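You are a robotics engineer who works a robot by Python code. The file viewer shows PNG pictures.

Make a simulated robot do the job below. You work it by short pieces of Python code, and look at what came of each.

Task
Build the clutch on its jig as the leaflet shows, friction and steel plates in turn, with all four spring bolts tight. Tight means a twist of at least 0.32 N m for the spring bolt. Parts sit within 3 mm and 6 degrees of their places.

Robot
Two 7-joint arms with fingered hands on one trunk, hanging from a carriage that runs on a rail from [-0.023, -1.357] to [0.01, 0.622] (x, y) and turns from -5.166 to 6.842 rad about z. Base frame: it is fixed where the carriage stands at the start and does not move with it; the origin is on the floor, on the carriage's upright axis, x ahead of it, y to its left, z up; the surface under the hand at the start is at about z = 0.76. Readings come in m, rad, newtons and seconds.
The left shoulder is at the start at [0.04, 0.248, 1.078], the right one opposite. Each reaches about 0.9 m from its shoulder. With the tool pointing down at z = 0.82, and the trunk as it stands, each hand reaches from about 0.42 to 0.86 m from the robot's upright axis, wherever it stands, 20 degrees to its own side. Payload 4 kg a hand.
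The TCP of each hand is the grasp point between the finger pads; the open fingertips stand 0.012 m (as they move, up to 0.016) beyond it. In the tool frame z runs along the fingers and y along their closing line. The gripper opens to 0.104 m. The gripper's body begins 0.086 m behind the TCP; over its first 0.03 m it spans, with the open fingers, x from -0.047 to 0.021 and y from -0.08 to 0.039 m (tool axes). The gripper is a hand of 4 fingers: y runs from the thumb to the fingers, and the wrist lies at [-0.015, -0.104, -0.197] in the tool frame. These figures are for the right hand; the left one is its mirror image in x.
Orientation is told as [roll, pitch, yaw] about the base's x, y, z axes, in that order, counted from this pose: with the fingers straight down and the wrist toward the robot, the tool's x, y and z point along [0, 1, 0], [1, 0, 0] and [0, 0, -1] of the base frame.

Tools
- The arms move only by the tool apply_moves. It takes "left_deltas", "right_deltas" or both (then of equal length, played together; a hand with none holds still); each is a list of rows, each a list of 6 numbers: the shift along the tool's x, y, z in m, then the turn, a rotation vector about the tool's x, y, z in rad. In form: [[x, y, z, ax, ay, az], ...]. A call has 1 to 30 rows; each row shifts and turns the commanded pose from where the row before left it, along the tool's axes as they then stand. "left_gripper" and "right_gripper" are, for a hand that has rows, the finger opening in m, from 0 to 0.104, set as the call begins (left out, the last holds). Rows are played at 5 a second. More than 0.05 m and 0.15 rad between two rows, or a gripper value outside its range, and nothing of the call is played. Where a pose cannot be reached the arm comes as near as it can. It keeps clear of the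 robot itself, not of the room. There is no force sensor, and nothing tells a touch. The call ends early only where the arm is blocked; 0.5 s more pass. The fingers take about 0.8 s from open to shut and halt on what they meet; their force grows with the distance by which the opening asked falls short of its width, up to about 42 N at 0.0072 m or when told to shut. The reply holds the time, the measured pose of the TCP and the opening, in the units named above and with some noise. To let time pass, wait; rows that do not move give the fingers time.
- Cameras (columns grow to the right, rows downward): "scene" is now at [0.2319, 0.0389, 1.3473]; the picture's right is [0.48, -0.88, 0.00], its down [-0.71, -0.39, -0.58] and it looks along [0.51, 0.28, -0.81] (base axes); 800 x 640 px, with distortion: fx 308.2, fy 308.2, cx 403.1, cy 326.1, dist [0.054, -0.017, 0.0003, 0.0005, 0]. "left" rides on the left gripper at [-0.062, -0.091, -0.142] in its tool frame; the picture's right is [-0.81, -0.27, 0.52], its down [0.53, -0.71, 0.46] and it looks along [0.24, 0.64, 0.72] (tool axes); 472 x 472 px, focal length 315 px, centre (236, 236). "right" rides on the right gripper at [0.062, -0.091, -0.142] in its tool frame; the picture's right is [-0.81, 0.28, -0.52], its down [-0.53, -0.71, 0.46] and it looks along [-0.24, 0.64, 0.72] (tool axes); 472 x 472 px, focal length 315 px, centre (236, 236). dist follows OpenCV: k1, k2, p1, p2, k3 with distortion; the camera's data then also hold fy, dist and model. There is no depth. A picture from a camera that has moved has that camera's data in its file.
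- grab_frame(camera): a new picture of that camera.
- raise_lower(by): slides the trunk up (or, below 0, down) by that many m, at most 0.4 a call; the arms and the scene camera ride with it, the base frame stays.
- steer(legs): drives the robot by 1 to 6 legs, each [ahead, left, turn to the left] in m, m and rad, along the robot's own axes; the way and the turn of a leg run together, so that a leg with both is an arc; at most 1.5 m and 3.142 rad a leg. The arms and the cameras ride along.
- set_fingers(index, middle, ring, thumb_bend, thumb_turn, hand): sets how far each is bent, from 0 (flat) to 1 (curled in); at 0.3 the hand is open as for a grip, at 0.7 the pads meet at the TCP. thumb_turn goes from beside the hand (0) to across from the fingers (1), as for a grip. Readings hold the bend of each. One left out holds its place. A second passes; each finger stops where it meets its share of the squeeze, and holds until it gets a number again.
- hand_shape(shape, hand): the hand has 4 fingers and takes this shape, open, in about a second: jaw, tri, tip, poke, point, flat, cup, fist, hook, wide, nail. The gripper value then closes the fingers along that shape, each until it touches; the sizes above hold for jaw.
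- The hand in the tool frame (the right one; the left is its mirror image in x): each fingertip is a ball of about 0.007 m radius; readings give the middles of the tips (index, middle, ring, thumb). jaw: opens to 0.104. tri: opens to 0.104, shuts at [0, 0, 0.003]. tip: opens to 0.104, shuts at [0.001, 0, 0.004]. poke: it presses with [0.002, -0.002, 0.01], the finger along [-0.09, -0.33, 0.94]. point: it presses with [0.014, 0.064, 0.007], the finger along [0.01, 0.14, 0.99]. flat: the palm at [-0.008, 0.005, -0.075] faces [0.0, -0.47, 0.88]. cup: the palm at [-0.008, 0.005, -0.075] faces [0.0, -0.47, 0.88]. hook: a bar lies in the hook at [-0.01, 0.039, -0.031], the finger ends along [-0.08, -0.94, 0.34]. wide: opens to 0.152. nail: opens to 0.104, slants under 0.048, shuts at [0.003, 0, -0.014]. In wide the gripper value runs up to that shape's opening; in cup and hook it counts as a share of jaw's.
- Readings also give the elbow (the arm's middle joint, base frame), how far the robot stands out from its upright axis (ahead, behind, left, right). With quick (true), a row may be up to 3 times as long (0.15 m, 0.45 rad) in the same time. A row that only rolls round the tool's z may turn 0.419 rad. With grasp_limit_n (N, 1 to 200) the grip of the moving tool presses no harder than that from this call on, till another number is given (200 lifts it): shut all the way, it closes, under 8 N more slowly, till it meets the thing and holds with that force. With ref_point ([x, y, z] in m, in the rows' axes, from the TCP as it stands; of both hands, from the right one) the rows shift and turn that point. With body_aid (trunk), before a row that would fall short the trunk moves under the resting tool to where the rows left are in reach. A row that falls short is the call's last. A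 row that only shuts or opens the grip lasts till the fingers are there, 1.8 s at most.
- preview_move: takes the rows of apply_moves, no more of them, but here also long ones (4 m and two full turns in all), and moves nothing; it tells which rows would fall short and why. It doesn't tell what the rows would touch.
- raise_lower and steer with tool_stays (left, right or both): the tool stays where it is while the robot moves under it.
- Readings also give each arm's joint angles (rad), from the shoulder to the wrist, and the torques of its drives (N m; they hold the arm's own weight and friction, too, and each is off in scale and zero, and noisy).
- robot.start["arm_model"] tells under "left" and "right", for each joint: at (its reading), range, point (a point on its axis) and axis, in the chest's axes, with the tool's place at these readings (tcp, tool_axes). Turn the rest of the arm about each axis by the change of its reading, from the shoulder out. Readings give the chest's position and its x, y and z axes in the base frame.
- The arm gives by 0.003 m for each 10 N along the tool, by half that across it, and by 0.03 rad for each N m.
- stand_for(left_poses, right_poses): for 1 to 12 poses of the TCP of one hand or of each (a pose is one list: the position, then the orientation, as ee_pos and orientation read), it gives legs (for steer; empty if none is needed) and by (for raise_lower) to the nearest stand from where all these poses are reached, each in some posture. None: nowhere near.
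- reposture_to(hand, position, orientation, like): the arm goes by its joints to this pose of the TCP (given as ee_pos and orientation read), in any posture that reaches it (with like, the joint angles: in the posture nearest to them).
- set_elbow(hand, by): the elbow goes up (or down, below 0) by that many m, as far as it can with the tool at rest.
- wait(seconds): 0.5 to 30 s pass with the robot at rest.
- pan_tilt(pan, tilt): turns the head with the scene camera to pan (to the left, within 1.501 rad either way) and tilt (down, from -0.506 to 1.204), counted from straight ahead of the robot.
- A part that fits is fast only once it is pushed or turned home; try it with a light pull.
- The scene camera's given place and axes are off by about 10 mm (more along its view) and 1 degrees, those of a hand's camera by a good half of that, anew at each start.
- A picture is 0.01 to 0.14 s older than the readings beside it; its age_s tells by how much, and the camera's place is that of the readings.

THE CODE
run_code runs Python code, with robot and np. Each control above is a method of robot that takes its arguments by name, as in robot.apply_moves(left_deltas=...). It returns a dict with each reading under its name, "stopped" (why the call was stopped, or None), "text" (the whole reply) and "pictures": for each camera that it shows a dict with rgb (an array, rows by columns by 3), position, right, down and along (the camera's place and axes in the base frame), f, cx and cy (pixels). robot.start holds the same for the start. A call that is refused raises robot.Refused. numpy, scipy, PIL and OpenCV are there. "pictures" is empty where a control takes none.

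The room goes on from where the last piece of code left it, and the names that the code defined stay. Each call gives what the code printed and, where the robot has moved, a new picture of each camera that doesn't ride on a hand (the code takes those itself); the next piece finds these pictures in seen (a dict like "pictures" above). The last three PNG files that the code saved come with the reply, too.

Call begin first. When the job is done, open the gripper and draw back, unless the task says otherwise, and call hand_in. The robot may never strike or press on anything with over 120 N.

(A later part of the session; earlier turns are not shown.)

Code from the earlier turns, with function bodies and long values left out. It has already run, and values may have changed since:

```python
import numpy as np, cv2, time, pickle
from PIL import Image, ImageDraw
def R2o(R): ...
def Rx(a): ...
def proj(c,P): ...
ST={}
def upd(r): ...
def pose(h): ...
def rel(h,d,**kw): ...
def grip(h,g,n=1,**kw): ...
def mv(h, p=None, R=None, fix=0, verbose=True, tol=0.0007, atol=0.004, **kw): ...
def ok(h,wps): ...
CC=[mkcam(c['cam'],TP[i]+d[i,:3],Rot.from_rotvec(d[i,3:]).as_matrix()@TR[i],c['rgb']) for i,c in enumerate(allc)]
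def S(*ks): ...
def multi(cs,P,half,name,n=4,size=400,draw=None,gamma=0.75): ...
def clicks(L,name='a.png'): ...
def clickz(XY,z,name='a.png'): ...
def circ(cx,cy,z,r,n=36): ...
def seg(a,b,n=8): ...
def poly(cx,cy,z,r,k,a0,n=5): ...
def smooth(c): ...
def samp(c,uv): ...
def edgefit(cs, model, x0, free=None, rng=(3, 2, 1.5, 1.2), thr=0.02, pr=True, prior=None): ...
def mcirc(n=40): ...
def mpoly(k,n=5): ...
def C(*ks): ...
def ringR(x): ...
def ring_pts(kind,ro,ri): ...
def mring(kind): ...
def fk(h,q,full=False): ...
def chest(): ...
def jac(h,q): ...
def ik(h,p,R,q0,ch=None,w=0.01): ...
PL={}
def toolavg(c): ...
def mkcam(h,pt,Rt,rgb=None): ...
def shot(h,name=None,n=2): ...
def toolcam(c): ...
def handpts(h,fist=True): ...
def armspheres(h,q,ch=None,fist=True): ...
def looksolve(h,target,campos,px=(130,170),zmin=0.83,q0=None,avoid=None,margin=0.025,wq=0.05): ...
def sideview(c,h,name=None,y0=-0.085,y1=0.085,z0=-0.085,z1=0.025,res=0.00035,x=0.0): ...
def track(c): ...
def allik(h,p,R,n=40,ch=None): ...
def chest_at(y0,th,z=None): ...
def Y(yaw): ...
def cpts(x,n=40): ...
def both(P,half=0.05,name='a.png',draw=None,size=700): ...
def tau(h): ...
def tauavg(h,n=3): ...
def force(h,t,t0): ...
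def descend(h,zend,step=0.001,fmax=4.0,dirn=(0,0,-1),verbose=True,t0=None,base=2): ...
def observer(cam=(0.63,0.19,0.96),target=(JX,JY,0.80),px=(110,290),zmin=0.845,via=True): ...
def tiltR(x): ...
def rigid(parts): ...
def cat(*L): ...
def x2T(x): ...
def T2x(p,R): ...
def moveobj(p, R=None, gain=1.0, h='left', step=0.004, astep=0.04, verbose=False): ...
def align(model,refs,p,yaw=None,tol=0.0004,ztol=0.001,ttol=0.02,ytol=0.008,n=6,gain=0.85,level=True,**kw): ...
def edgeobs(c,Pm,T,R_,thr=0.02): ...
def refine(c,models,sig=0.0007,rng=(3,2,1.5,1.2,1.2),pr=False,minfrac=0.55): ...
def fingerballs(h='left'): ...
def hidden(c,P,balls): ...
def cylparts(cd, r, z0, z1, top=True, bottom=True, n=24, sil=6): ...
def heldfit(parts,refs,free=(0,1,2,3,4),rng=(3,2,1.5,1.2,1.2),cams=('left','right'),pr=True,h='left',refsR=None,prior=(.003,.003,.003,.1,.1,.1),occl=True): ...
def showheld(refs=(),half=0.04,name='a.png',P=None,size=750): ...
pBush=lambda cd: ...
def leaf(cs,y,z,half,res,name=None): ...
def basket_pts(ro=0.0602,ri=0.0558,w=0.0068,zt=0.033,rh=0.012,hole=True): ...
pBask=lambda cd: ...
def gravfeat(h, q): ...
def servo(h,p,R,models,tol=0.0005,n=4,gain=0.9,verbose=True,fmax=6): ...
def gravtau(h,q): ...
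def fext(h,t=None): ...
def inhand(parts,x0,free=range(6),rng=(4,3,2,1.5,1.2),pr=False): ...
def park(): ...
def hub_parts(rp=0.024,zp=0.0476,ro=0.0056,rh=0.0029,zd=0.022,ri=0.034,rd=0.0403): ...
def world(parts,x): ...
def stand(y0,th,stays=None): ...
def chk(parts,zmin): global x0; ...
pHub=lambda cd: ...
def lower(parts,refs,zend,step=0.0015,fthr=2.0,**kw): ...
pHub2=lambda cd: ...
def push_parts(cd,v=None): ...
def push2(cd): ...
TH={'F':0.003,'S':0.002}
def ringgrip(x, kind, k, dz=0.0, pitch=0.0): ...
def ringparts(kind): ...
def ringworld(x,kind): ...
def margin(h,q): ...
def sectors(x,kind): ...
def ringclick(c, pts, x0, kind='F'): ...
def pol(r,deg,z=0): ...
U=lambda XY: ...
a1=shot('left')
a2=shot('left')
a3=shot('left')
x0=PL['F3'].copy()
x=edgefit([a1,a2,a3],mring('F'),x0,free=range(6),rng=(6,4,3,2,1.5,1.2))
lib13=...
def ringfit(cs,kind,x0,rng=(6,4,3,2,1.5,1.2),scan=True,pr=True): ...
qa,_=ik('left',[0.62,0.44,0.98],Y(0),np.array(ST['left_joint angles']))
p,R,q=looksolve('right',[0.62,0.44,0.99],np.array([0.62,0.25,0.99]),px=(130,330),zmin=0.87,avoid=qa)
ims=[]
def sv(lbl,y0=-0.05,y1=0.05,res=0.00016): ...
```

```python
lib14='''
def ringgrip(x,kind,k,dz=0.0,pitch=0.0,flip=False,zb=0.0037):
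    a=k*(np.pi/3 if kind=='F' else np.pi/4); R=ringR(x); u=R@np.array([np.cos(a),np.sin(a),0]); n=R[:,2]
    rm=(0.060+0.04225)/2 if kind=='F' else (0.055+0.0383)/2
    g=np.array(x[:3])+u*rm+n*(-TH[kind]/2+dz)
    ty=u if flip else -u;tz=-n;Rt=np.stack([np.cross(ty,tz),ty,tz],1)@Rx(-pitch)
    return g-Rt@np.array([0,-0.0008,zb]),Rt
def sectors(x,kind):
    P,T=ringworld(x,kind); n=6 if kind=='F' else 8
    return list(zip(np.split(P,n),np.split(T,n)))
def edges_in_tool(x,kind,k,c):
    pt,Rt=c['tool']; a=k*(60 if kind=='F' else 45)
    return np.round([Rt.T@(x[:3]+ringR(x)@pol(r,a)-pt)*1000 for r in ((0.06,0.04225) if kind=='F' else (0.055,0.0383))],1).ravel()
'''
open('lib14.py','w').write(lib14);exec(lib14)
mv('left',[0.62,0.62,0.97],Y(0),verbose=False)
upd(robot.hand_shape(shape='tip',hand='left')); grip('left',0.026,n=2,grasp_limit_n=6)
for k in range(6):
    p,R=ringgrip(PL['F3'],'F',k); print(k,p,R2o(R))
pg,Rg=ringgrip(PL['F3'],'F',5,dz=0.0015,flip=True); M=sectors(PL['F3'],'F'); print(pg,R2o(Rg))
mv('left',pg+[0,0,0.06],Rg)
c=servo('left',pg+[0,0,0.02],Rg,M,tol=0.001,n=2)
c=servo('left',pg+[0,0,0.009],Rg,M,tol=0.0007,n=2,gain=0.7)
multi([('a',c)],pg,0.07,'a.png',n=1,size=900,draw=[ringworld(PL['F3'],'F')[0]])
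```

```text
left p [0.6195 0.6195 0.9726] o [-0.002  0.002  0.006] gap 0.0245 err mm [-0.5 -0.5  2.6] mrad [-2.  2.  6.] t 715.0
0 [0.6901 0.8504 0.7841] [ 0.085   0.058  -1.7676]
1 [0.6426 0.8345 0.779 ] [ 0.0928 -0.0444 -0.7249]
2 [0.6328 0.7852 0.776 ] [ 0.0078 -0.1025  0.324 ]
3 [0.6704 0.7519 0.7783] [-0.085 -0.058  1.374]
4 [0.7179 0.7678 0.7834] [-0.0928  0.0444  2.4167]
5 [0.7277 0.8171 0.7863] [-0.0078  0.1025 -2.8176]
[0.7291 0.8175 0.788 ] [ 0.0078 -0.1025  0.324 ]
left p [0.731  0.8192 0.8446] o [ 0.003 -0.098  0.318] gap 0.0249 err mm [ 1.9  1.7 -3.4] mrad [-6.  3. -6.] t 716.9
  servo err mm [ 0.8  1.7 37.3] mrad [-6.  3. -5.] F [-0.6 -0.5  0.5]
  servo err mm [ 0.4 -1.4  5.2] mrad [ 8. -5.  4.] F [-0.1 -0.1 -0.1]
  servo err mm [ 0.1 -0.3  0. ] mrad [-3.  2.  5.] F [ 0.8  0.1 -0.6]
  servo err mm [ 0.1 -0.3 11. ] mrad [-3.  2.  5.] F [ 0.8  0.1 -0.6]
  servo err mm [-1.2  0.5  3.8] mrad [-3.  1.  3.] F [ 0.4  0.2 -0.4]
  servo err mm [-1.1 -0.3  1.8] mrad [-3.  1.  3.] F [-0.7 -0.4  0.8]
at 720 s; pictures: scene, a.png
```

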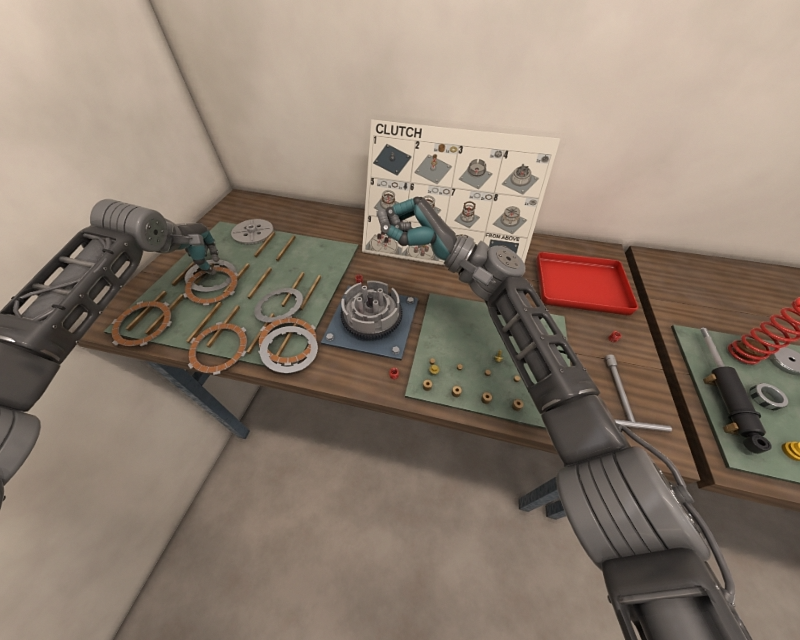

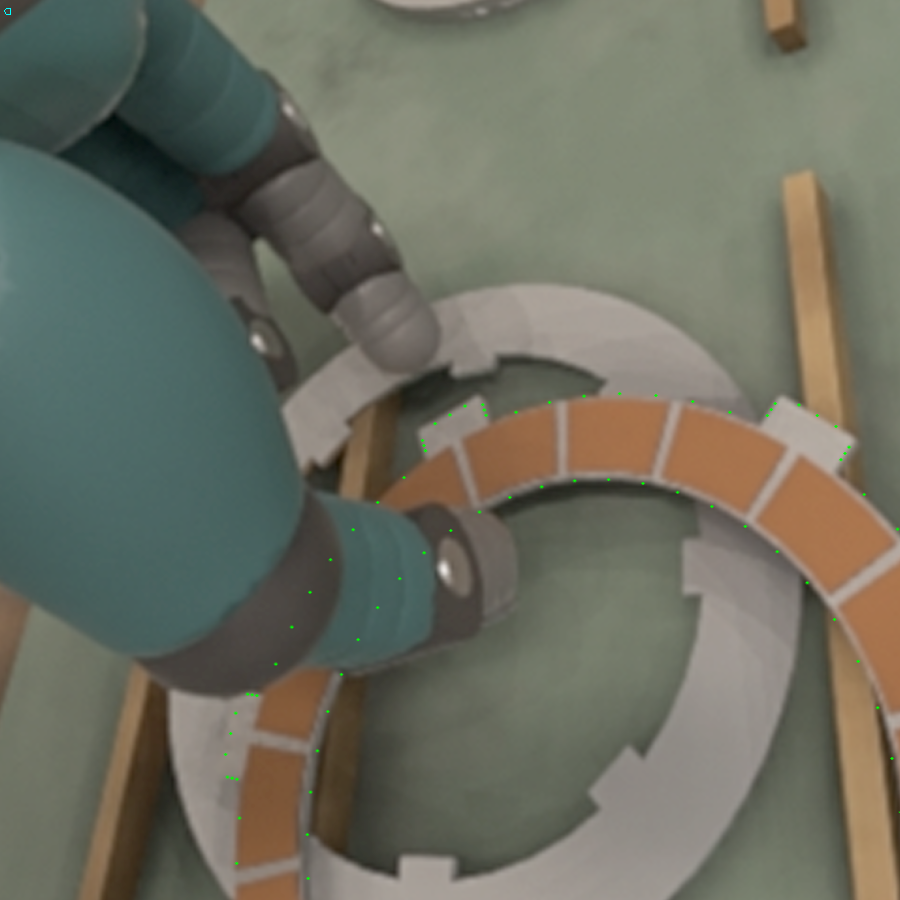

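```python
c=servo('left',pg+[0,0,0.004],Rg,M,tol=0.0007,n=1,gain=0.8)
c=servo('left',pg,Rg,M,tol=0.0005,n=3,gain=0.6)
xx=PL['F3'].copy(); cs=[]
def look(lbl,kind='F',k=5):
    global xx
    c=shot('left'); xx=edgefit([c],mring(kind),xx,free=range(6),rng=(4,3,2,1.5,1.2),pr=False,prior=[.003]*3+[.1]*3+[1,1])
    print(lbl,'gap',ST['left_finger_gap'],'tips',np.round(np.array(ST['left_fingertips'])[[0,3]].ravel()*1000,1),'edges',edges_in_tool(xx,kind,k,c),'x',np.round(xx[:6],4),'F',np.round(fext('left'),1)); cs.append((lbl,c)); return c
look('open')
for g in (0.021,0.0175,0.014):
    grip('left',g,n=2,verbose=False); look(str(g))
multi(cs,pg,0.05,'a.png',n=2,size=700)
```

```text
servo err mm [-1.1 -0.2  6.7] mrad [-3.  1.  3.] F [-0.7 -0.4  0.8]
  servo err mm [ 1.2 -1.3  1.6] mrad [-4.  2.  3.] F [-0.5 -0.3  0.3]
  servo err mm [ 1.2 -1.3  5.6] mrad [-4.  2.  3.] F [-0.5 -0.3  0.3]
  servo err mm [ 0.1 -0.3  2.1] mrad [-3.  1.  2.] F [-0.1  0.   0.2]
  servo err mm [ 1.3 -0.3  0.7] mrad [-2.  0.  2.] F [-0.7 -0.4  0.9]
  servo err mm [-0.3  0.  -1. ] mrad [-3.  3.  1.] F [ 0.4  0.2 -0.1]
open gap 0.0249 tips [ -0.1  20.7   3.4   0.4 -21.1   3. ] edges [-0.3  8.7  2.4 -0.2 -9.1  2.7] x [ 0.6814  0.8011  0.778   0.0581 -0.1042  1.3707] F [ 0.4  0.2 -0.1]
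0.021 gap 0.0236 tips [ -0.1  18.2   4.1   0.2 -18.5   3. ] edges [-0.   8.7  2.7  0.  -9.1  3.1] x [ 0.6815  0.8013  0.7778  0.0634 -0.1083  1.3714] F [-0.4 -0.1  0.5]
0.0175 gap 0.0169 tips [ -1.6  13.9   3.1   0.4 -13.9   2.1] edges [-0.2  8.6  3.4 -0.2 -9.1  3.6] x [ 0.6816  0.801   0.7776  0.0606 -0.0995  1.3718] F [ 0.1 -0.1  0.2]
0.014 gap 0.0132 tips [ -0.8  12.6   4.2   0.1 -14.2   2.9] edges [-0.6  8.5  5.2 -0.6 -9.2  4.7] x [ 0.6816  0.8005  0.7782  0.0365 -0.0662  1.3732] F [-0.4  0.2  0.7]
at 726 s; pictures: scene, a.png
```

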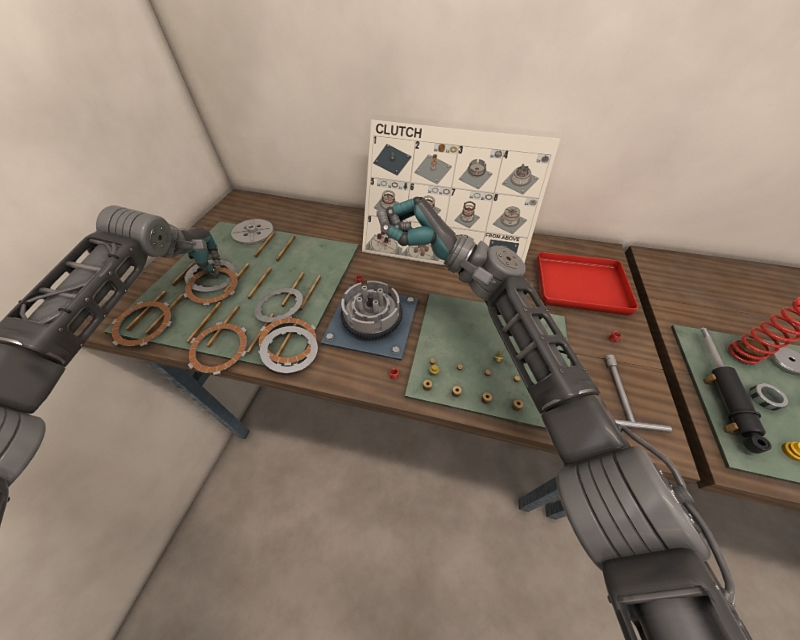

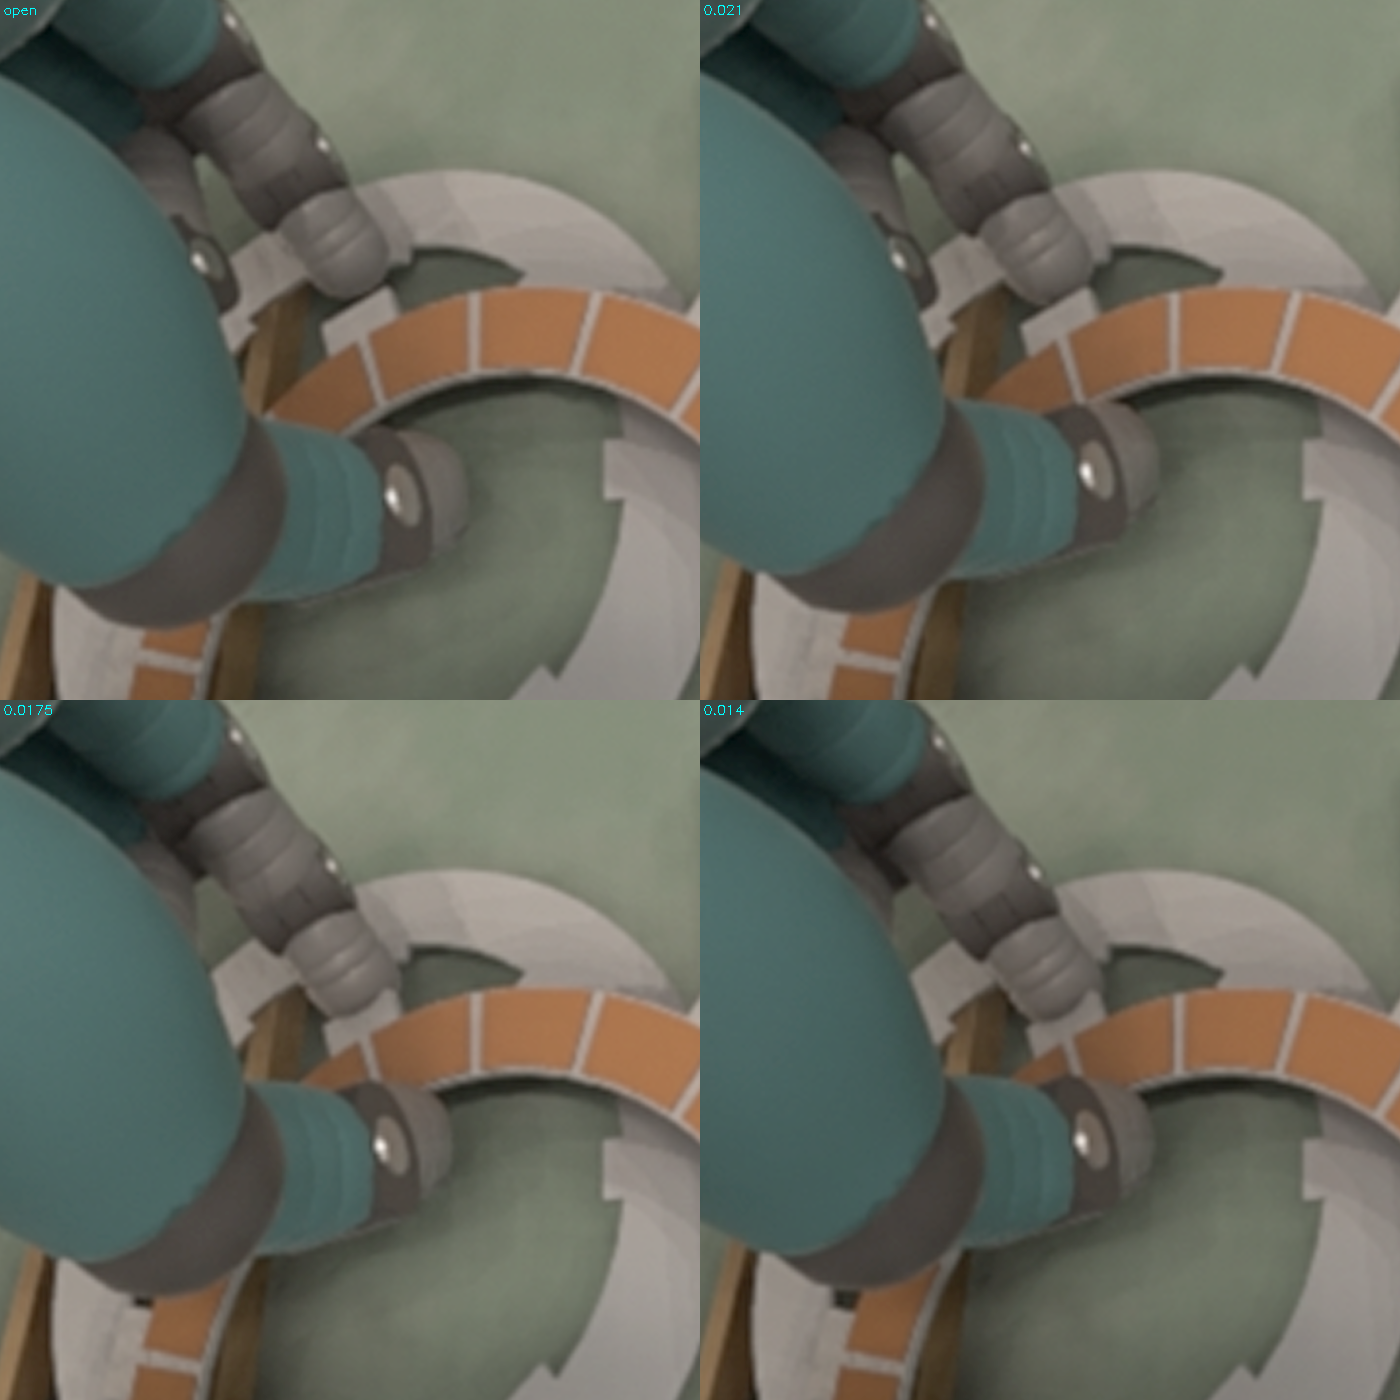

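```python
cs=[]
def follow(d):
    global xx
    rel('left',d,verbose=False,step=0.004); xx[:3]+=np.array(d)*0.7
for i in range(5):
    follow([0,0,0.003]); look('up%d'%i)
multi(cs[1:],pg+[-0.03,-0.01,0],0.08,'a.png',n=2,size=700,draw=[ringworld(xx,'F')[0]])
```

```text
up0 gap 0.0146 tips [ -0.8  12.6   4.2   0.1 -14.2   2.9] edges [-0.6  8.5  5.  -0.7 -9.3  5.6] x [ 0.6829  0.801   0.7788  0.064  -0.1205  1.3779] F [-0.4 -0.3  0.4]
up1 gap 0.0148 tips [ -1.   13.5   3.4  -1.3 -12.4   3.3] edges [-0.5  8.3  3.8 -0.8 -9.4  5.4] x [ 0.683   0.8007  0.7798  0.0674 -0.1796  1.3943] F [ 0.3 -0.2 -0.3]
up2 gap 0.0147 tips [ -1.4  13.8   3.5   0.9 -13.9   2.3] edges [-0.5  8.1  4.7 -0.9 -9.6  6.4] x [ 0.6832  0.8005  0.7807  0.0754 -0.1821  1.3982] F [ 0.  -0.3 -0.3]
up3 gap 0.012 tips [ -1.1  11.4   3.9  -0.8 -11.8   2.1] edges [ -1.8   6.   13.6  -2.3 -11.7  14.7] x [ 0.6824  0.7996  0.7781  0.0976 -0.1399  1.4065] F [0.2 0.  0. ]
up4 gap 0.0125 tips [ -1.4  14.3   4.2   0.  -15.4   2.7] edges [ -1.8   5.8  17.3  -2.3 -11.9  18.2] x [ 0.6821  0.7988  0.7776  0.0886 -0.1336  1.4044] F [ 0.8 -0.2 -0.6]
at 729 s; pictures: scene, a.png
```

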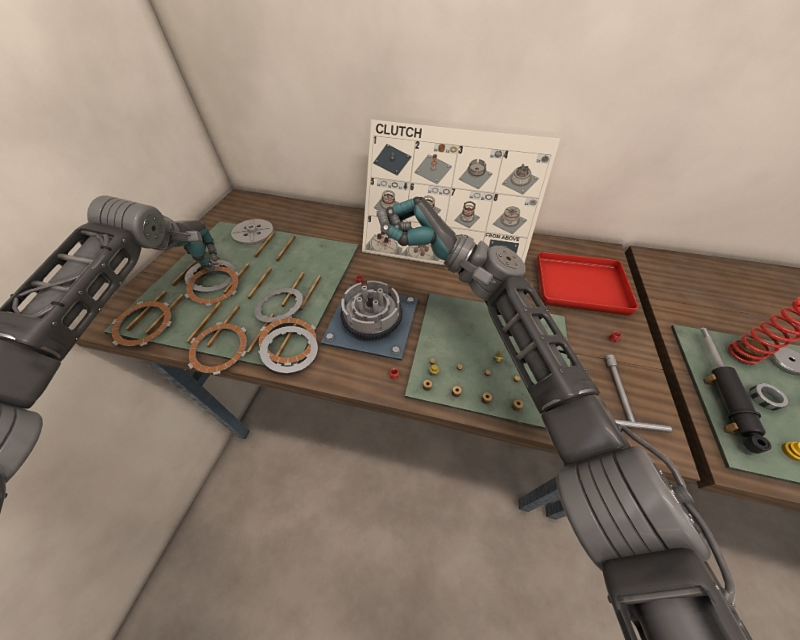

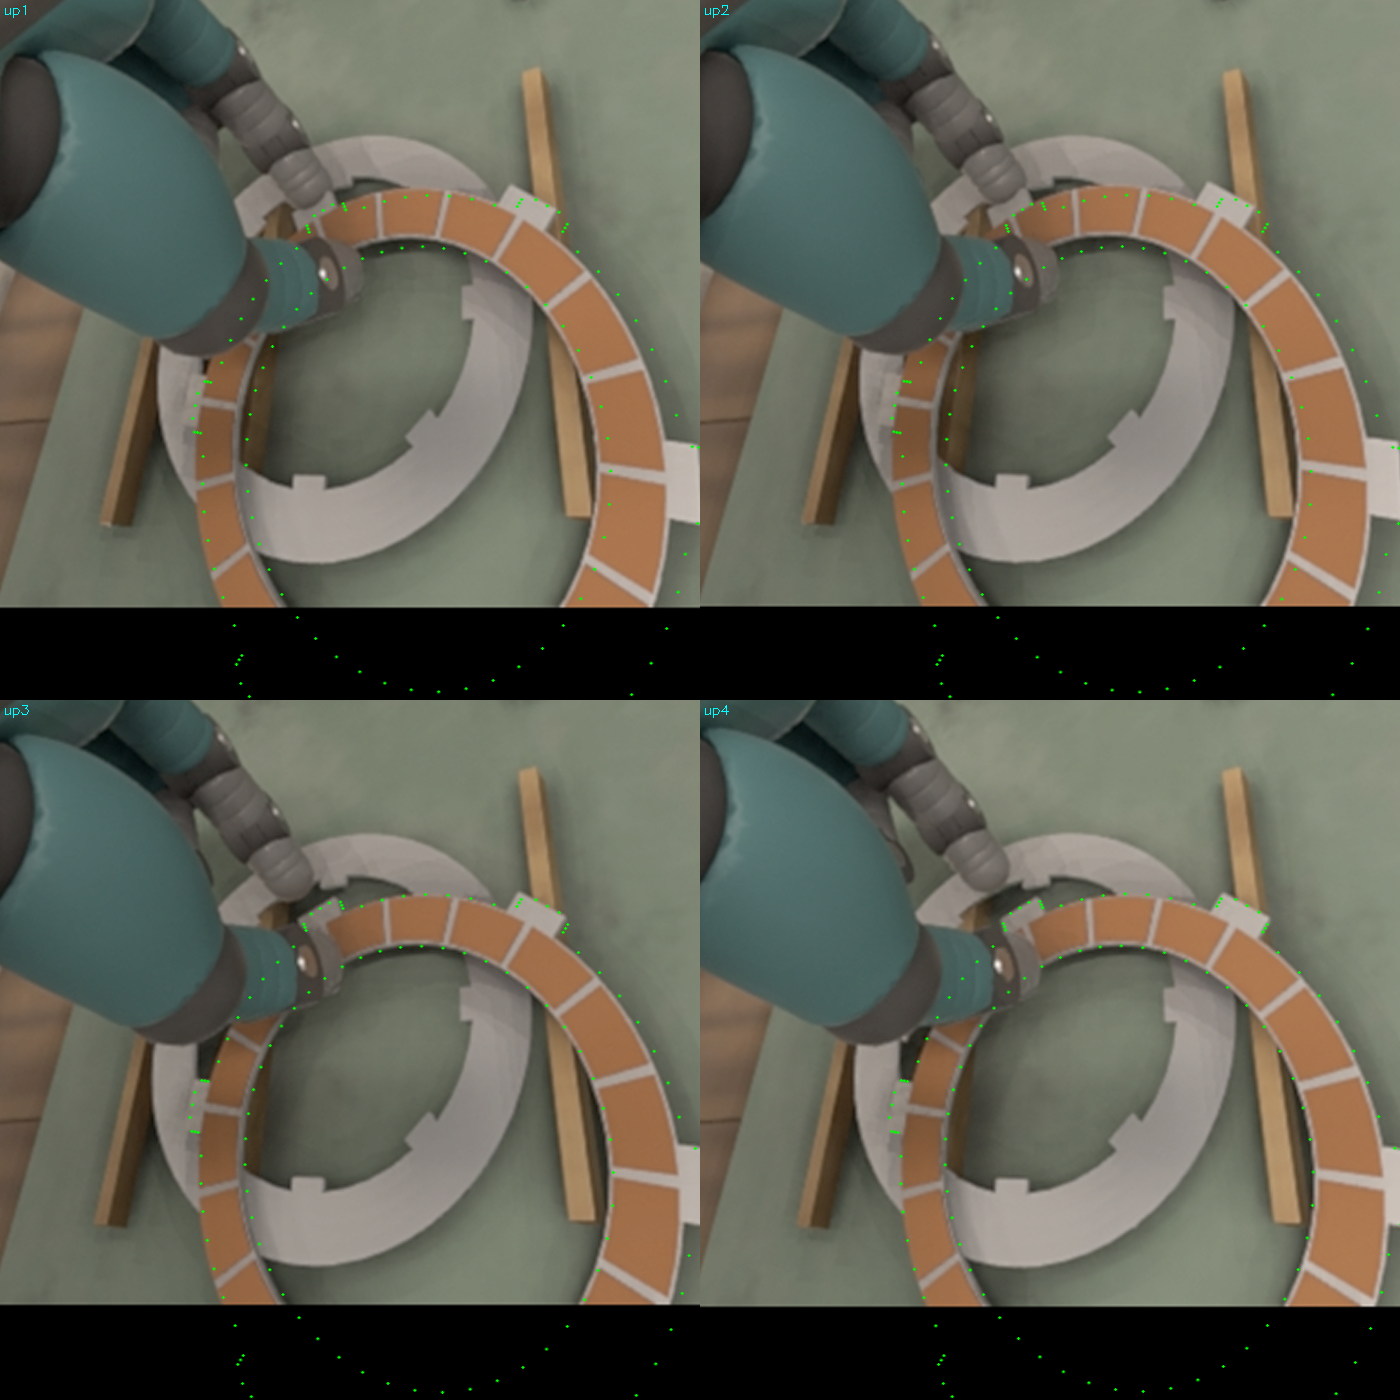

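```python
grip('left',0.027,n=2,verbose=False); a1=shot('left')
rel('left',[-0.03,-0.01,0.03]); a2=shot('left')
PL['F3']=ringfit([a1,a2],'F',xx,scan=False,rng=(3,2))
pg,Rg=ringgrip(PL['F3'],'F',5,dz=-0.0003,flip=True,pitch=0.0); M=sectors(PL['F3'],'F'); print(pg,R2o(Rg))
mv('left',pg+[0,0,0.02],Rg,step=0.015)
c=servo('left',pg+[0,0,0.009],Rg,M,tol=0.0007,n=2,gain=0.7)
c=servo('left',pg,Rg,M,tol=0.0005,n=4,gain=0.6)
xx=PL['F3'].copy(); cs=[]
look('open')
grip('left',0.012,n=2,verbose=False,grasp_limit_n=6); look('12/6')
grip('left',0.008,n=2,verbose=False,grasp_limit_n=7.5); look('8/7.5')
grip('left',0.008,n=2,verbose=False,grasp_limit_n=14); look('8/14')
multi(cs,pg,0.05,'a.png',n=2,size=700)
```

```text
left p [0.6999 0.8065 0.8345] o [ 0.005 -0.101  0.325] gap 0.0241 err mm [ 1.2 -1.   2.5] mrad [ 0. -2. -0.] t 731.8
fit [ 0.682   0.7987  0.7785  0.072  -0.1272  1.4026  0.0553  0.0422] n 225 med 0.36
[0.73   0.8164 0.7878] [ 0.0234 -0.1443  0.3537]
left p [0.731  0.8169 0.8057] o [ 0.027 -0.146  0.353] gap 0.0241 err mm [ 1.   0.5 -2.1] mrad [ 4. -0. -0.] t 732.9
  servo err mm [ 0.8  0.5 10.4] mrad [ 4.  1. -0.] F [-0.7 -0.7  0.3]
  servo err mm [-0.6 -0.4  3.8] mrad [ 5. -1. -2.] F [-0.  -0.3 -0. ]
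  servo err mm [-0.8  0.8  0.2] mrad [ 4.  1. -1.] F [-0.4 -0.2  0.2]
  servo err mm [-0.8  0.8  9.2] mrad [ 4.  1. -0.] F [-0.4 -0.2  0.2]
  servo err mm [0.2 0.9 4. ] mrad [ 4.  1. -0.] F [-0.   0.1  0.7]
  servo err mm [ 0.  -0.1  1.5] mrad [4. 0. 0.] F [-0.3  0.1 -0.2]
  servo err mm [-0.1  0.6  0.2] mrad [ 4.  0. -0.] F [-0.4 -0.   0.3]
  servo err mm [-0.   0.6  0.3] mrad [ 4.  0. -0.] F [ 0.4 -0.1 -0.2]
open gap 0.0241 tips [  0.4  19.7   3.7  -0.2 -21.9   2.9] edges [ -0.3   7.6   1.6  -0.4 -10.1   1.8] x [ 0.682   0.7986  0.7774  0.0759 -0.1416  1.4074] F [ 0.4 -0.1 -0.2]
12/6 gap 0.0126 tips [ -0.1  14.    3.9   0.2 -14.7   2.6] edges [ 0.1  8.1  1.8  0.1 -9.6  2. ] x [ 0.6817  0.7985  0.7772  0.0838 -0.1393  1.4067] F [0.  0.2 0.2]
8/7.5 gap 0.0083 tips [-2.1  6.   1.8  0.1 -6.   2. ] edges [ 1.5  7.9  5.5  1.1 -9.8  3.5] x [ 0.6813  0.7984  0.781  -0.0061 -0.0394  1.4283] F [ 0.1 -0.1  0. ]
8/14 gap 0.0047 tips [-1.6  8.4  4.5  0.4 -8.9  2. ] edges [  1.3   6.6   5.5   0.9 -11.1   3.5] x [ 0.6802  0.7979  0.7808 -0.0227 -0.0466  1.4263] F [ 0.4  0.  -0.3]
at 739 s; pictures: scene, a.png
```

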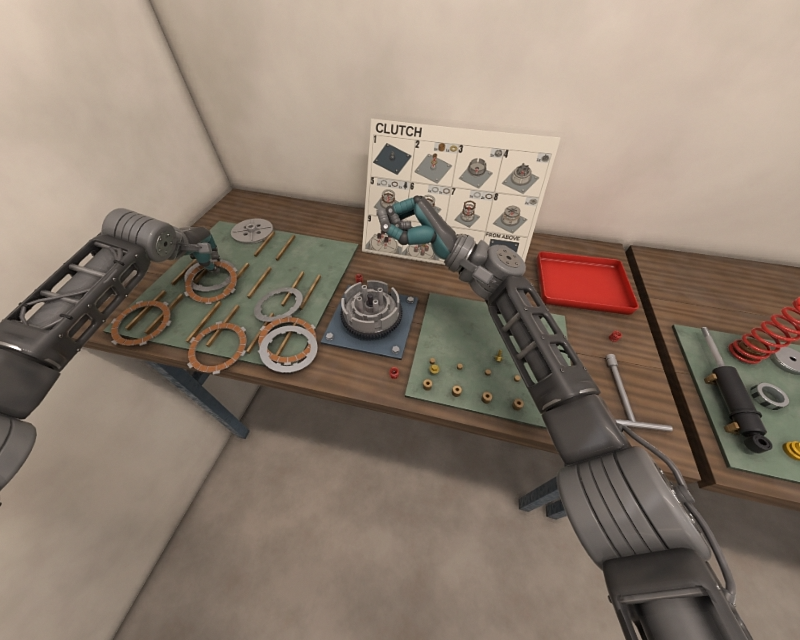

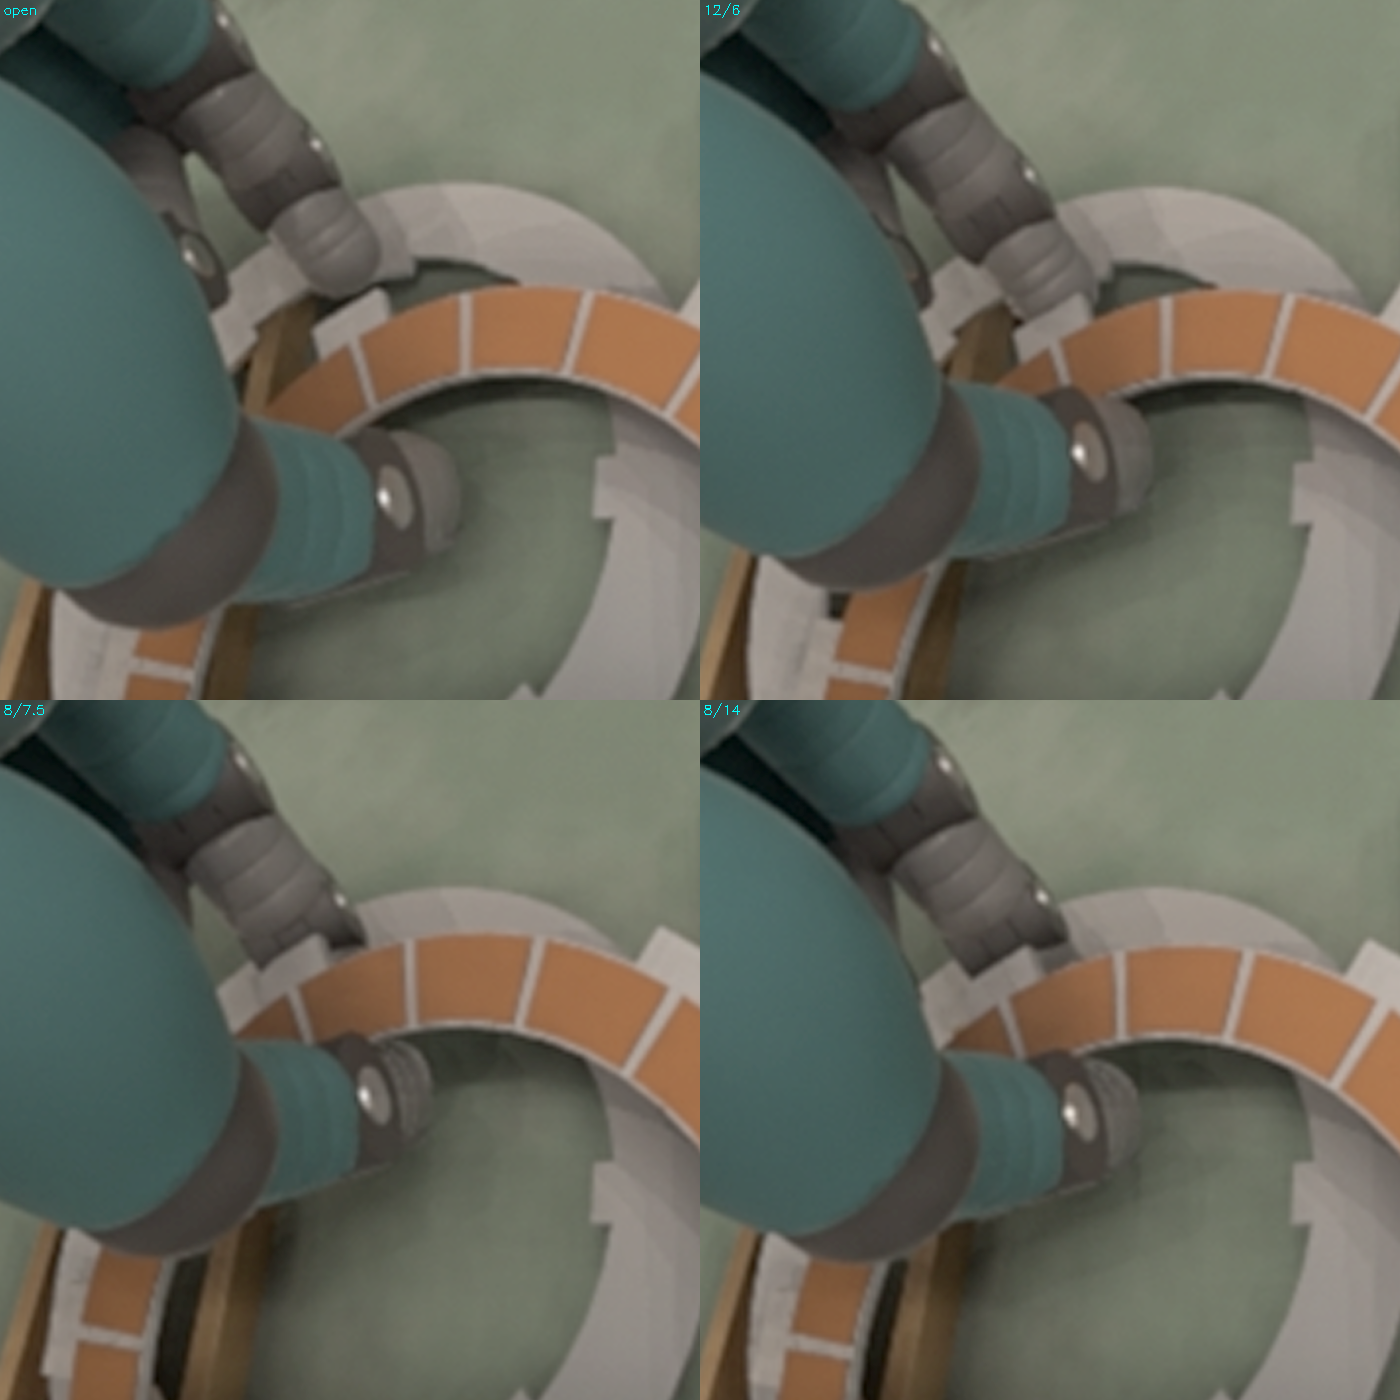

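```python
for g in (0.012,0.016,0.020,0.027): grip('left',g,n=1,verbose=False,grasp_limit_n=6)
print(fext('left'))
rel('left',[0,0,0.015],step=0.005); a1=shot('left')
rel('left',[-0.04,-0.01,0.03]); a2=shot('left')
upd(robot.hand_shape(shape='nail',hand='left')); grip('left',0.030,n=3); a3=shot('left')
print(ST['left_fingertips'])
PL['F3']=ringfit([a1,a2,a3],'F',PL['F3'])
multi([('1',a1),('2',a3)],PL['F3'][:3],0.08,'a.png',n=2,size=750,draw=[ringworld(PL['F3'],'F')[0]])
```

```text
[ 0.1601 -0.0937  0.0381]
left p [0.7309 0.8174 0.804 ] o [ 0.026 -0.147  0.353] gap 0.0253 err mm [0.9 0.4 0.9] mrad [-0. -2. -0.] t 743.0
left p [0.6897 0.8065 0.8323] o [ 0.026 -0.148  0.353] gap 0.0253 err mm [-0.3 -0.5 -0.8] mrad [-0. -3. -0.] t 743.9
left p [0.6898 0.8068 0.8323] o [ 0.026 -0.145  0.353] gap 0.0305 err mm [-0.2 -0.2 -0.8] mrad [-1.  0. -0.] t 746.8
[[-0.0025, 0.0212, -0.0141], [0.0085, -0.0041, -0.046], [0.0253, -0.0072, -0.0553], [-0.0025, -0.0227, -0.0149]]
fit [ 0.6827  0.7987  0.7789  0.077  -0.1272  1.3916  0.0553  0.0422] n 350 med 0.47
at 747 s; pictures: scene, a.png
```

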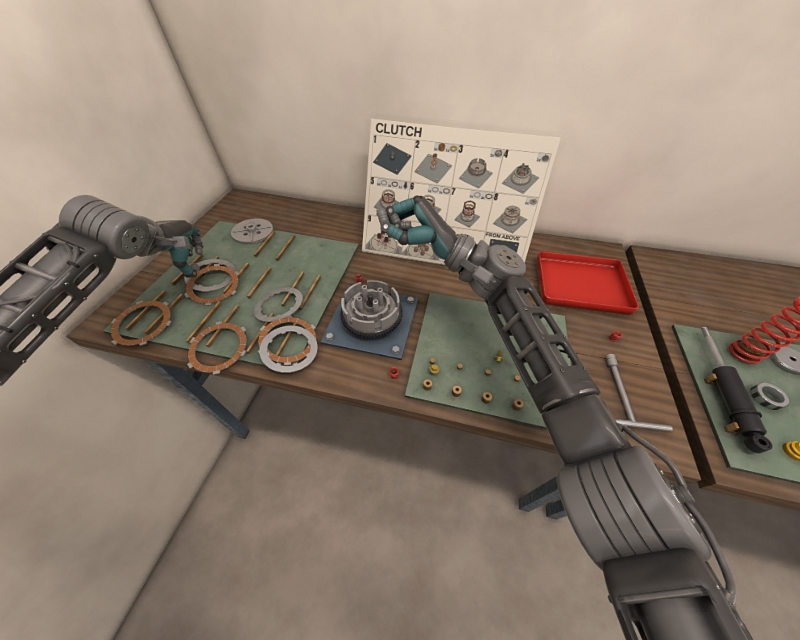

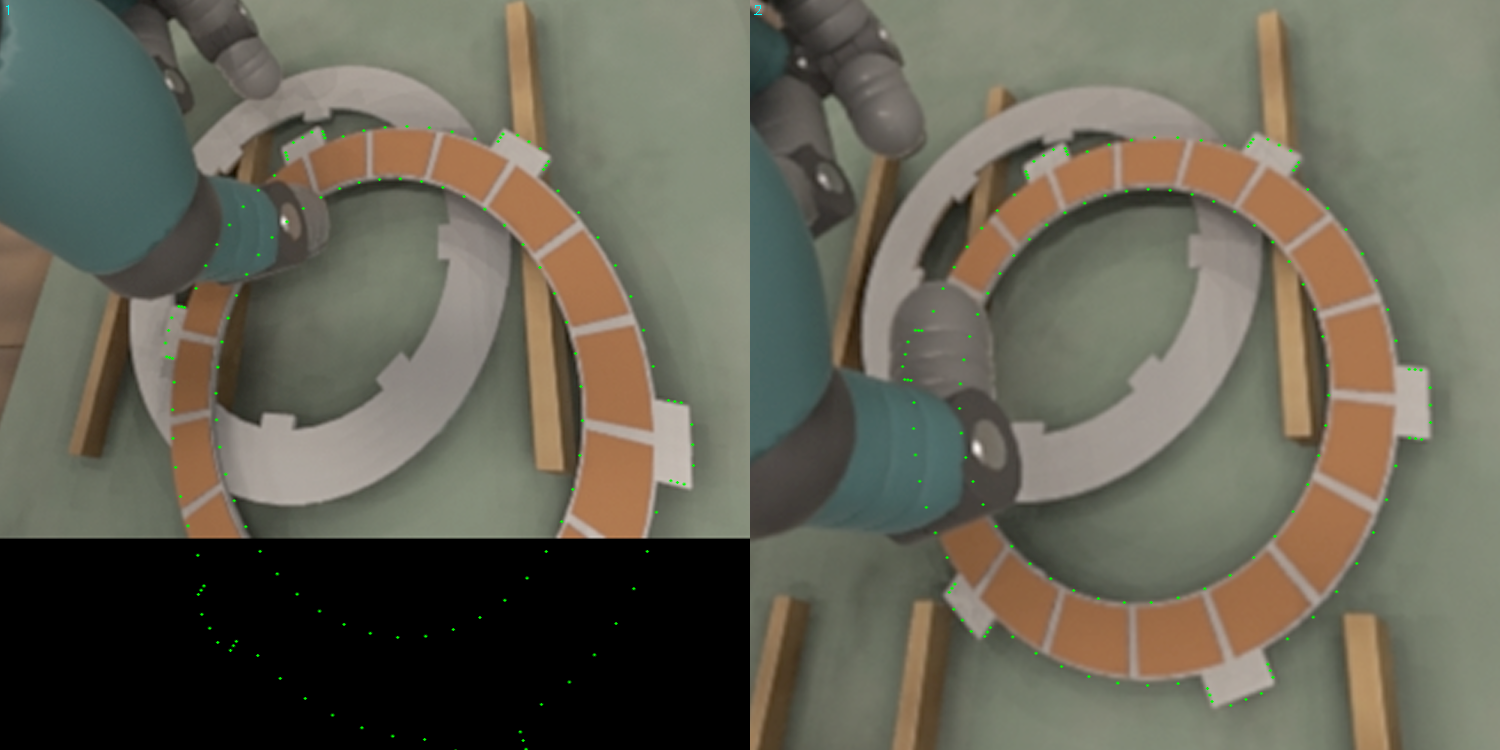

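```python
lib15='''
def ring_geo(kind,ro,ri):
    Pm=[];T=[];N=[]
    def arc(r,a,s):
        for t in a: Pm.append([r*np.cos(t),r*np.sin(t),0]);T.append([-np.sin(t),np.cos(t),0]);N.append([s*np.cos(t),s*np.sin(t),0])
    n=6 if kind=='F' else 8
    for k in range(n):
        a0=k*2*np.pi/n; u=np.array([np.cos(a0),np.sin(a0),0]);v=np.array([-np.sin(a0),np.cos(a0),0])
        if kind=='F':
            arc(ro,a0+np.linspace(0.2,np.pi/3-0.2,7),1); arc(ri,a0+np.linspace(0,np.pi/3,8,endpoint=False),-1)
            rs,w,re,sg,es=(0.057,0.058,0.059),GEO['tabw'],GEO['tabr'],1,(-0.003,0,0.003)
        else:
            arc(ro,a0+np.linspace(0,np.pi/4,7,endpoint=False),1); arc(ri,a0+np.linspace(0.2,np.pi/4-0.2,5),-1)
            rs,w,re,sg,es=(0.0388,0.0392,0.0396),GEO['toothw'],GEO['toothr'],-1,(-0.002,0,0.002)
        for s in(-1,1):
            for r in rs: Pm.append(u*r+v*s*w);T.append(u);N.append(v*s)
        for s in es: Pm.append(u*re+v*s);T.append(v);N.append(u*sg)
    return np.array(Pm),np.array(T),np.array(N)
def ringsil(kind,cd,ro=None,ri=None,t=None):
    P,T,N=ring_geo(kind,ro or GEO[kind][0],ri or GEO[kind][1]); P=P.copy()
    P[((cd-P)*N).sum(1)>0,2]=-(t or GEO[kind][2]); return P,T
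def mring(kind):
    def mm(x,c):
        R=ringR(x); Pm,T=ringsil(kind,R.T@(c['position']-x[:3]),*x[6:]); return x[:3]+Pm@R.T,T@R.T
    return mm
def ringparts(kind): return lambda cd:ringsil(kind,cd)
def ringworld(x,kind,c=None):
    return mring(kind)(np.array(x[:6]),c or mkcam('left',*pose('left')))
def sectors(x,kind,c=None):
    P,T=ringworld(x,kind,c); n=6 if kind=='F' else 8
    return list(zip(np.split(P,n),np.split(T,n)))
'''
GEO={'F':(0.055,0.0425,0.003),'S':(0.055,0.0405,0.002),'tabw':0.006,'tabr':0.060,'toothw':0.0042,'toothr':0.0383}
open('lib15.py','w').write(lib15);exec(lib15)
x=edgefit([a1,a2,a3,cs[0][1]][:3],mring('F'),[*PL['F3'][:6],*GEO['F']],rng=(2,1.5,1.2,1.2))
for nm,ks in (('F1',(15,16,17,21,22,24,27)),('F2',(24,27,15)),('S2',(15,16,17,21,22,23,24)),('S1',(16,17,19,21,22))):
    print(nm,end=' '); edgefit([CC[k] for k in ks],mring(nm[0]),[*PL[nm][:6],*GEO[nm[0]]],rng=(2,1.5,1.2,1.2))
multi([('2',a3)],x[:3],0.07,'a.png',n=1,size=1300,draw=[mring('F')(x,a3)[0]])
```

```text
fit [ 0.6825  0.7986  0.7796  0.0718 -0.1304  1.3913  0.0548  0.0424  0.0012] n 352 med 0.42
F1 fit [ 0.5282  0.6936  0.7725  0.0012 -0.1474  1.5072  0.0553  0.0426  0.0014] n 394 med 0.19
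F2 fit [ 0.55    0.8785  0.7745 -0.0037 -0.1191  1.7229  0.0552  0.0427  0.0018] n 369 med 0.21
S2 fit [ 0.6584  0.625   0.7782 -0.1675  0.0401 -0.2947  0.0547  0.0407  0.001 ] n 824 med 0.22
S1 fit [ 0.5526  0.5508  0.7775  0.1998  0.0026 -0.0824  0.0548  0.0407  0.002 ] n 678 med 0.21
at 747 s; pictures: a.png
```

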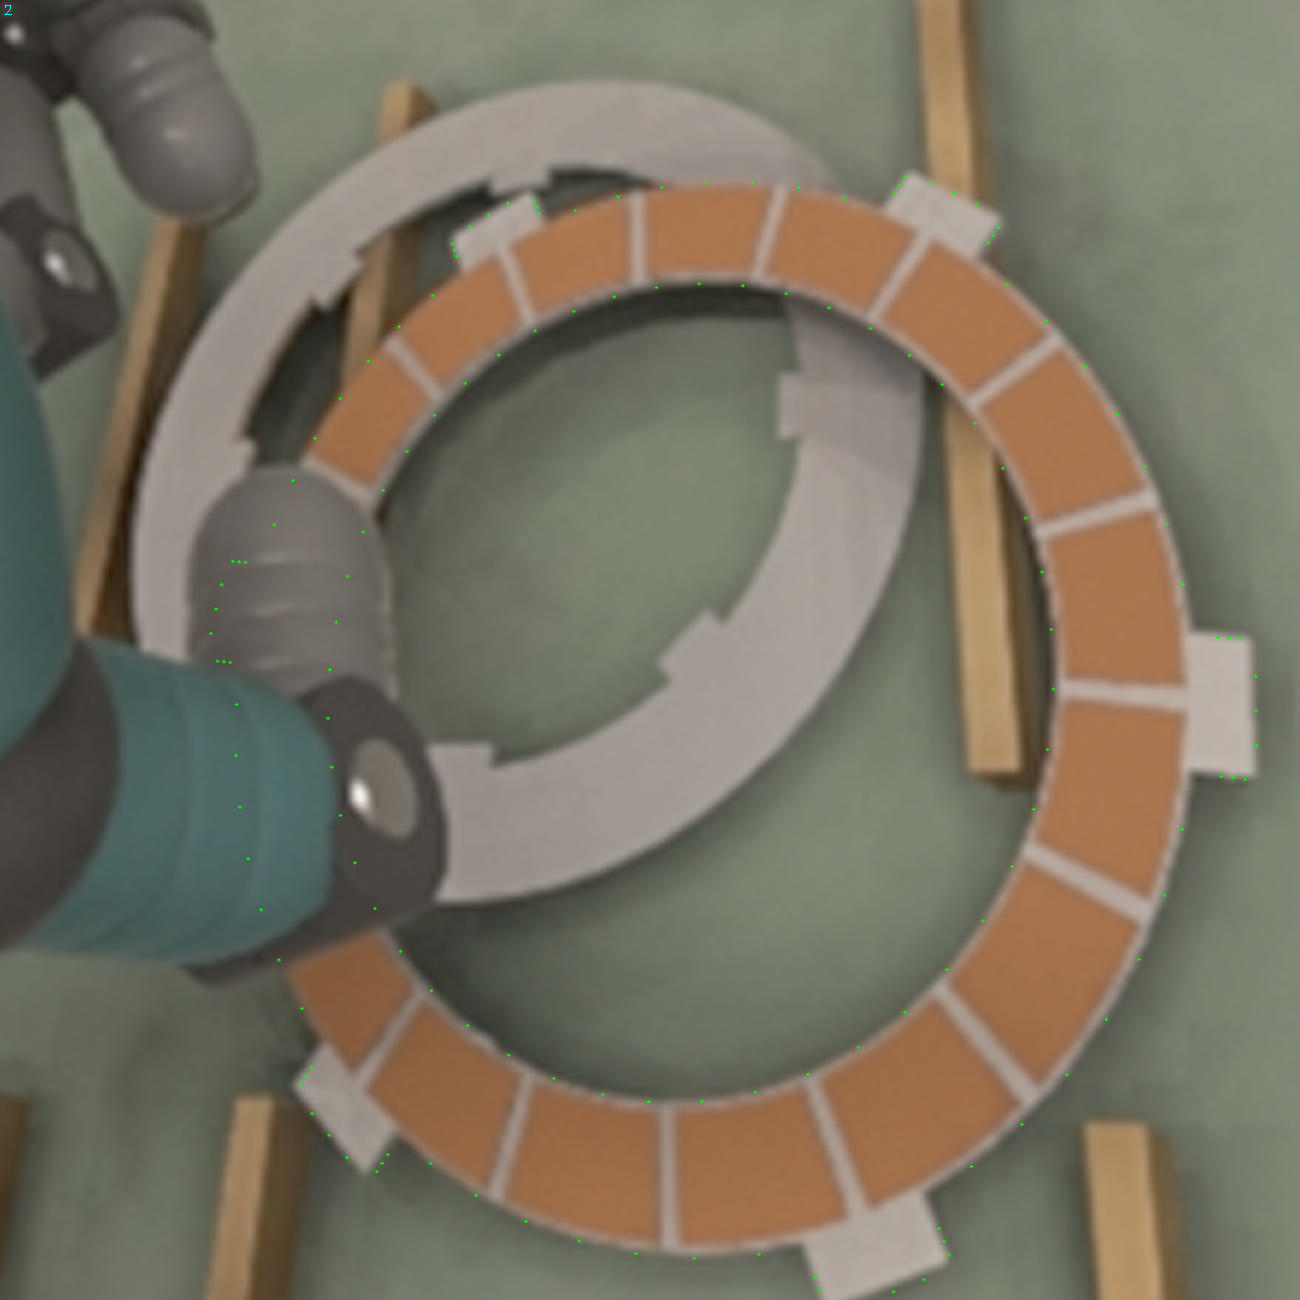

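```python
GEO['F']=(0.0551,0.0425,0.0016);GEO['S']=(0.0548,0.0407,0.0016);TH={'F':0.0016,'S':0.0016}
lib16='''
def ringfit(cs,kind,x0,rng=(6,4,3,2,1.5,1.2),scan=True,pr=True,prior=None):
    x=edgefit(cs,mring(kind),x0[:6],free=range(5 if scan else 6),rng=rng,pr=False,prior=prior)
    if scan:
        per=np.pi/3 if kind=='F' else np.pi/4; best=[]; ds=np.arange(-per/2,per/2,0.008)
        P0=ring_geo(kind,*GEO[kind][:2])[0]; r=np.hypot(P0[:,0],P0[:,1]); k=(r>0.056) if kind=='F' else (r<0.0402)
        for d in ds:
            y=x.copy();y[5]+=d;s=0
            for c in cs:
                W,T=mring(kind)(y,c);W=W[k];uv=proj(c,W);t=proj(c,W+T[k]*1e-4)-uv;t/=np.linalg.norm(t,axis=1,keepdims=True);n=np.stack([-t[:,1],t[:,0]],1)
                s+=np.minimum(np.linalg.norm(samp(c,uv+n*0.8)-samp(c,uv-n*0.8),axis=-1),0.12).sum()
            best.append(s)
        x[5]+=ds[int(np.argmax(best))]
    return edgefit(cs,mring(kind),x,free=range(6),rng=(2,1.5,1.2),pr=pr,prior=prior)
def nailgrip(x,kind,deg,rin,rout,zm=-0.0098,flip=False,pitch=0.0):
    a=np.radians(deg); R=ringR(x); u=R@np.array([np.cos(a),np.sin(a),0]); n=R[:,2]
    g=np.array(x[:3])+u*(rin+rout)/2-n*TH[kind]/2
    ty=u if flip else -u;tz=-n;Rt=np.stack([np.cross(ty,tz),ty,tz],1)@Rx(-pitch)
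    return g-Rt@np.array([-0.0022,-0.0005,zm]),Rt
def look(lbl,kind='F',deg=300,rr=(0.06,0.0425),rng=(4,3,2,1.5,1.2)):
    global xx
    c=shot('left'); xx=edgefit([c],mring(kind),xx[:6],free=range(6),rng=rng,pr=False,prior=[.003]*3+[.1]*3)
    pt,Rt=c['tool']; E=np.round([Rt.T@(xx[:3]+ringR(xx)@pol(r,deg,-0.0008)-pt)*1000 for r in rr],1).ravel()
    print(lbl,'gap',ST['left_finger_gap'],'tips',np.round(np.array(ST['left_fingertips'])[[0,3]].ravel()*1000,1),'edges',E,'x',np.round(xx,4),'F',np.round(fext('left'),1)); cs.append((lbl,c)); return c
'''
open('lib16.py','w').write(lib16);exec(lib16)
PL['F3']=ringfit([a1,a2,a3],'F',PL['F3'],scan=False,rng=(2,))
pg,Rg=nailgrip(PL['F3'],'F',300,0.0425,0.060,flip=True); print(pg,R2o(Rg))
mv('left',pg+[0,0,0.025],Rg,step=0.015); M=sectors(PL['F3'],'F')
c=servo('left',pg+[0,0,0.009],Rg,M,tol=0.0007,n=2,gain=0.7)
c=servo('left',pg,Rg,M,tol=0.0005,n=4,gain=0.6)
xx=PL['F3'].copy(); cs=[]
look('open')
multi(cs,pg+[0,0,0.01],0.05,'a.png',n=1,size=800,draw=[ringworld(xx,'F')[0]])
```

```text
fit [ 0.6827  0.7989  0.7791  0.0723 -0.1299  1.3913] n 352 med 0.43
[0.7316 0.8189 0.7763] [ 0.0245 -0.1467  0.3423]
left p [0.7322 0.817  0.8011] o [ 0.024 -0.143  0.342] gap 0.0308 err mm [ 0.6 -1.9 -0.2] mrad [-2.  3. -0.] t 748.1
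  servo err mm [ 1.  -1.8 16.2] mrad [-1.  3.  0.] F [-0.9 -0.7  0.9]
  servo err mm [0.5 0.7 5.9] mrad [-1.  2.  1.] F [-0.2 -0.5  0.1]
  servo err mm [-0.6 -0.2  1.5] mrad [-1.  2.  2.] F [0.2 0.4 0.3]
  servo err mm [-0.6 -0.2 10.6] mrad [-1.  2.  2.] F [0.2 0.4 0.3]
  servo err mm [ 0.1 -0.2  3.4] mrad [-1.  4.  1.] F [-0.2 -0.   0.3]
  servo err mm [-0.9  0.6  1.2] mrad [-1.  3.  1.] F [-0.5 -0.3  0.3]
  servo err mm [ 0.7  0.2 -0.1] mrad [-2.  3.  1.] F [-0.  -0.2  0. ]
  servo err mm [0.6 1.1 0.9] mrad [-1.  4.  1.] F [ 1.2  0.3 -0.5]
open gap 0.0308 tips [ -1.9  23.4 -14.3  -2.7 -22.2 -15.1] edges [ -3.1   7.2  -9.   -3.1 -10.3  -9. ] x [ 0.6825  0.7989  0.7783  0.0726 -0.1287  1.3904] F [ 1.2  0.3 -0.5]
at 752 s; pictures: scene, a.png
```

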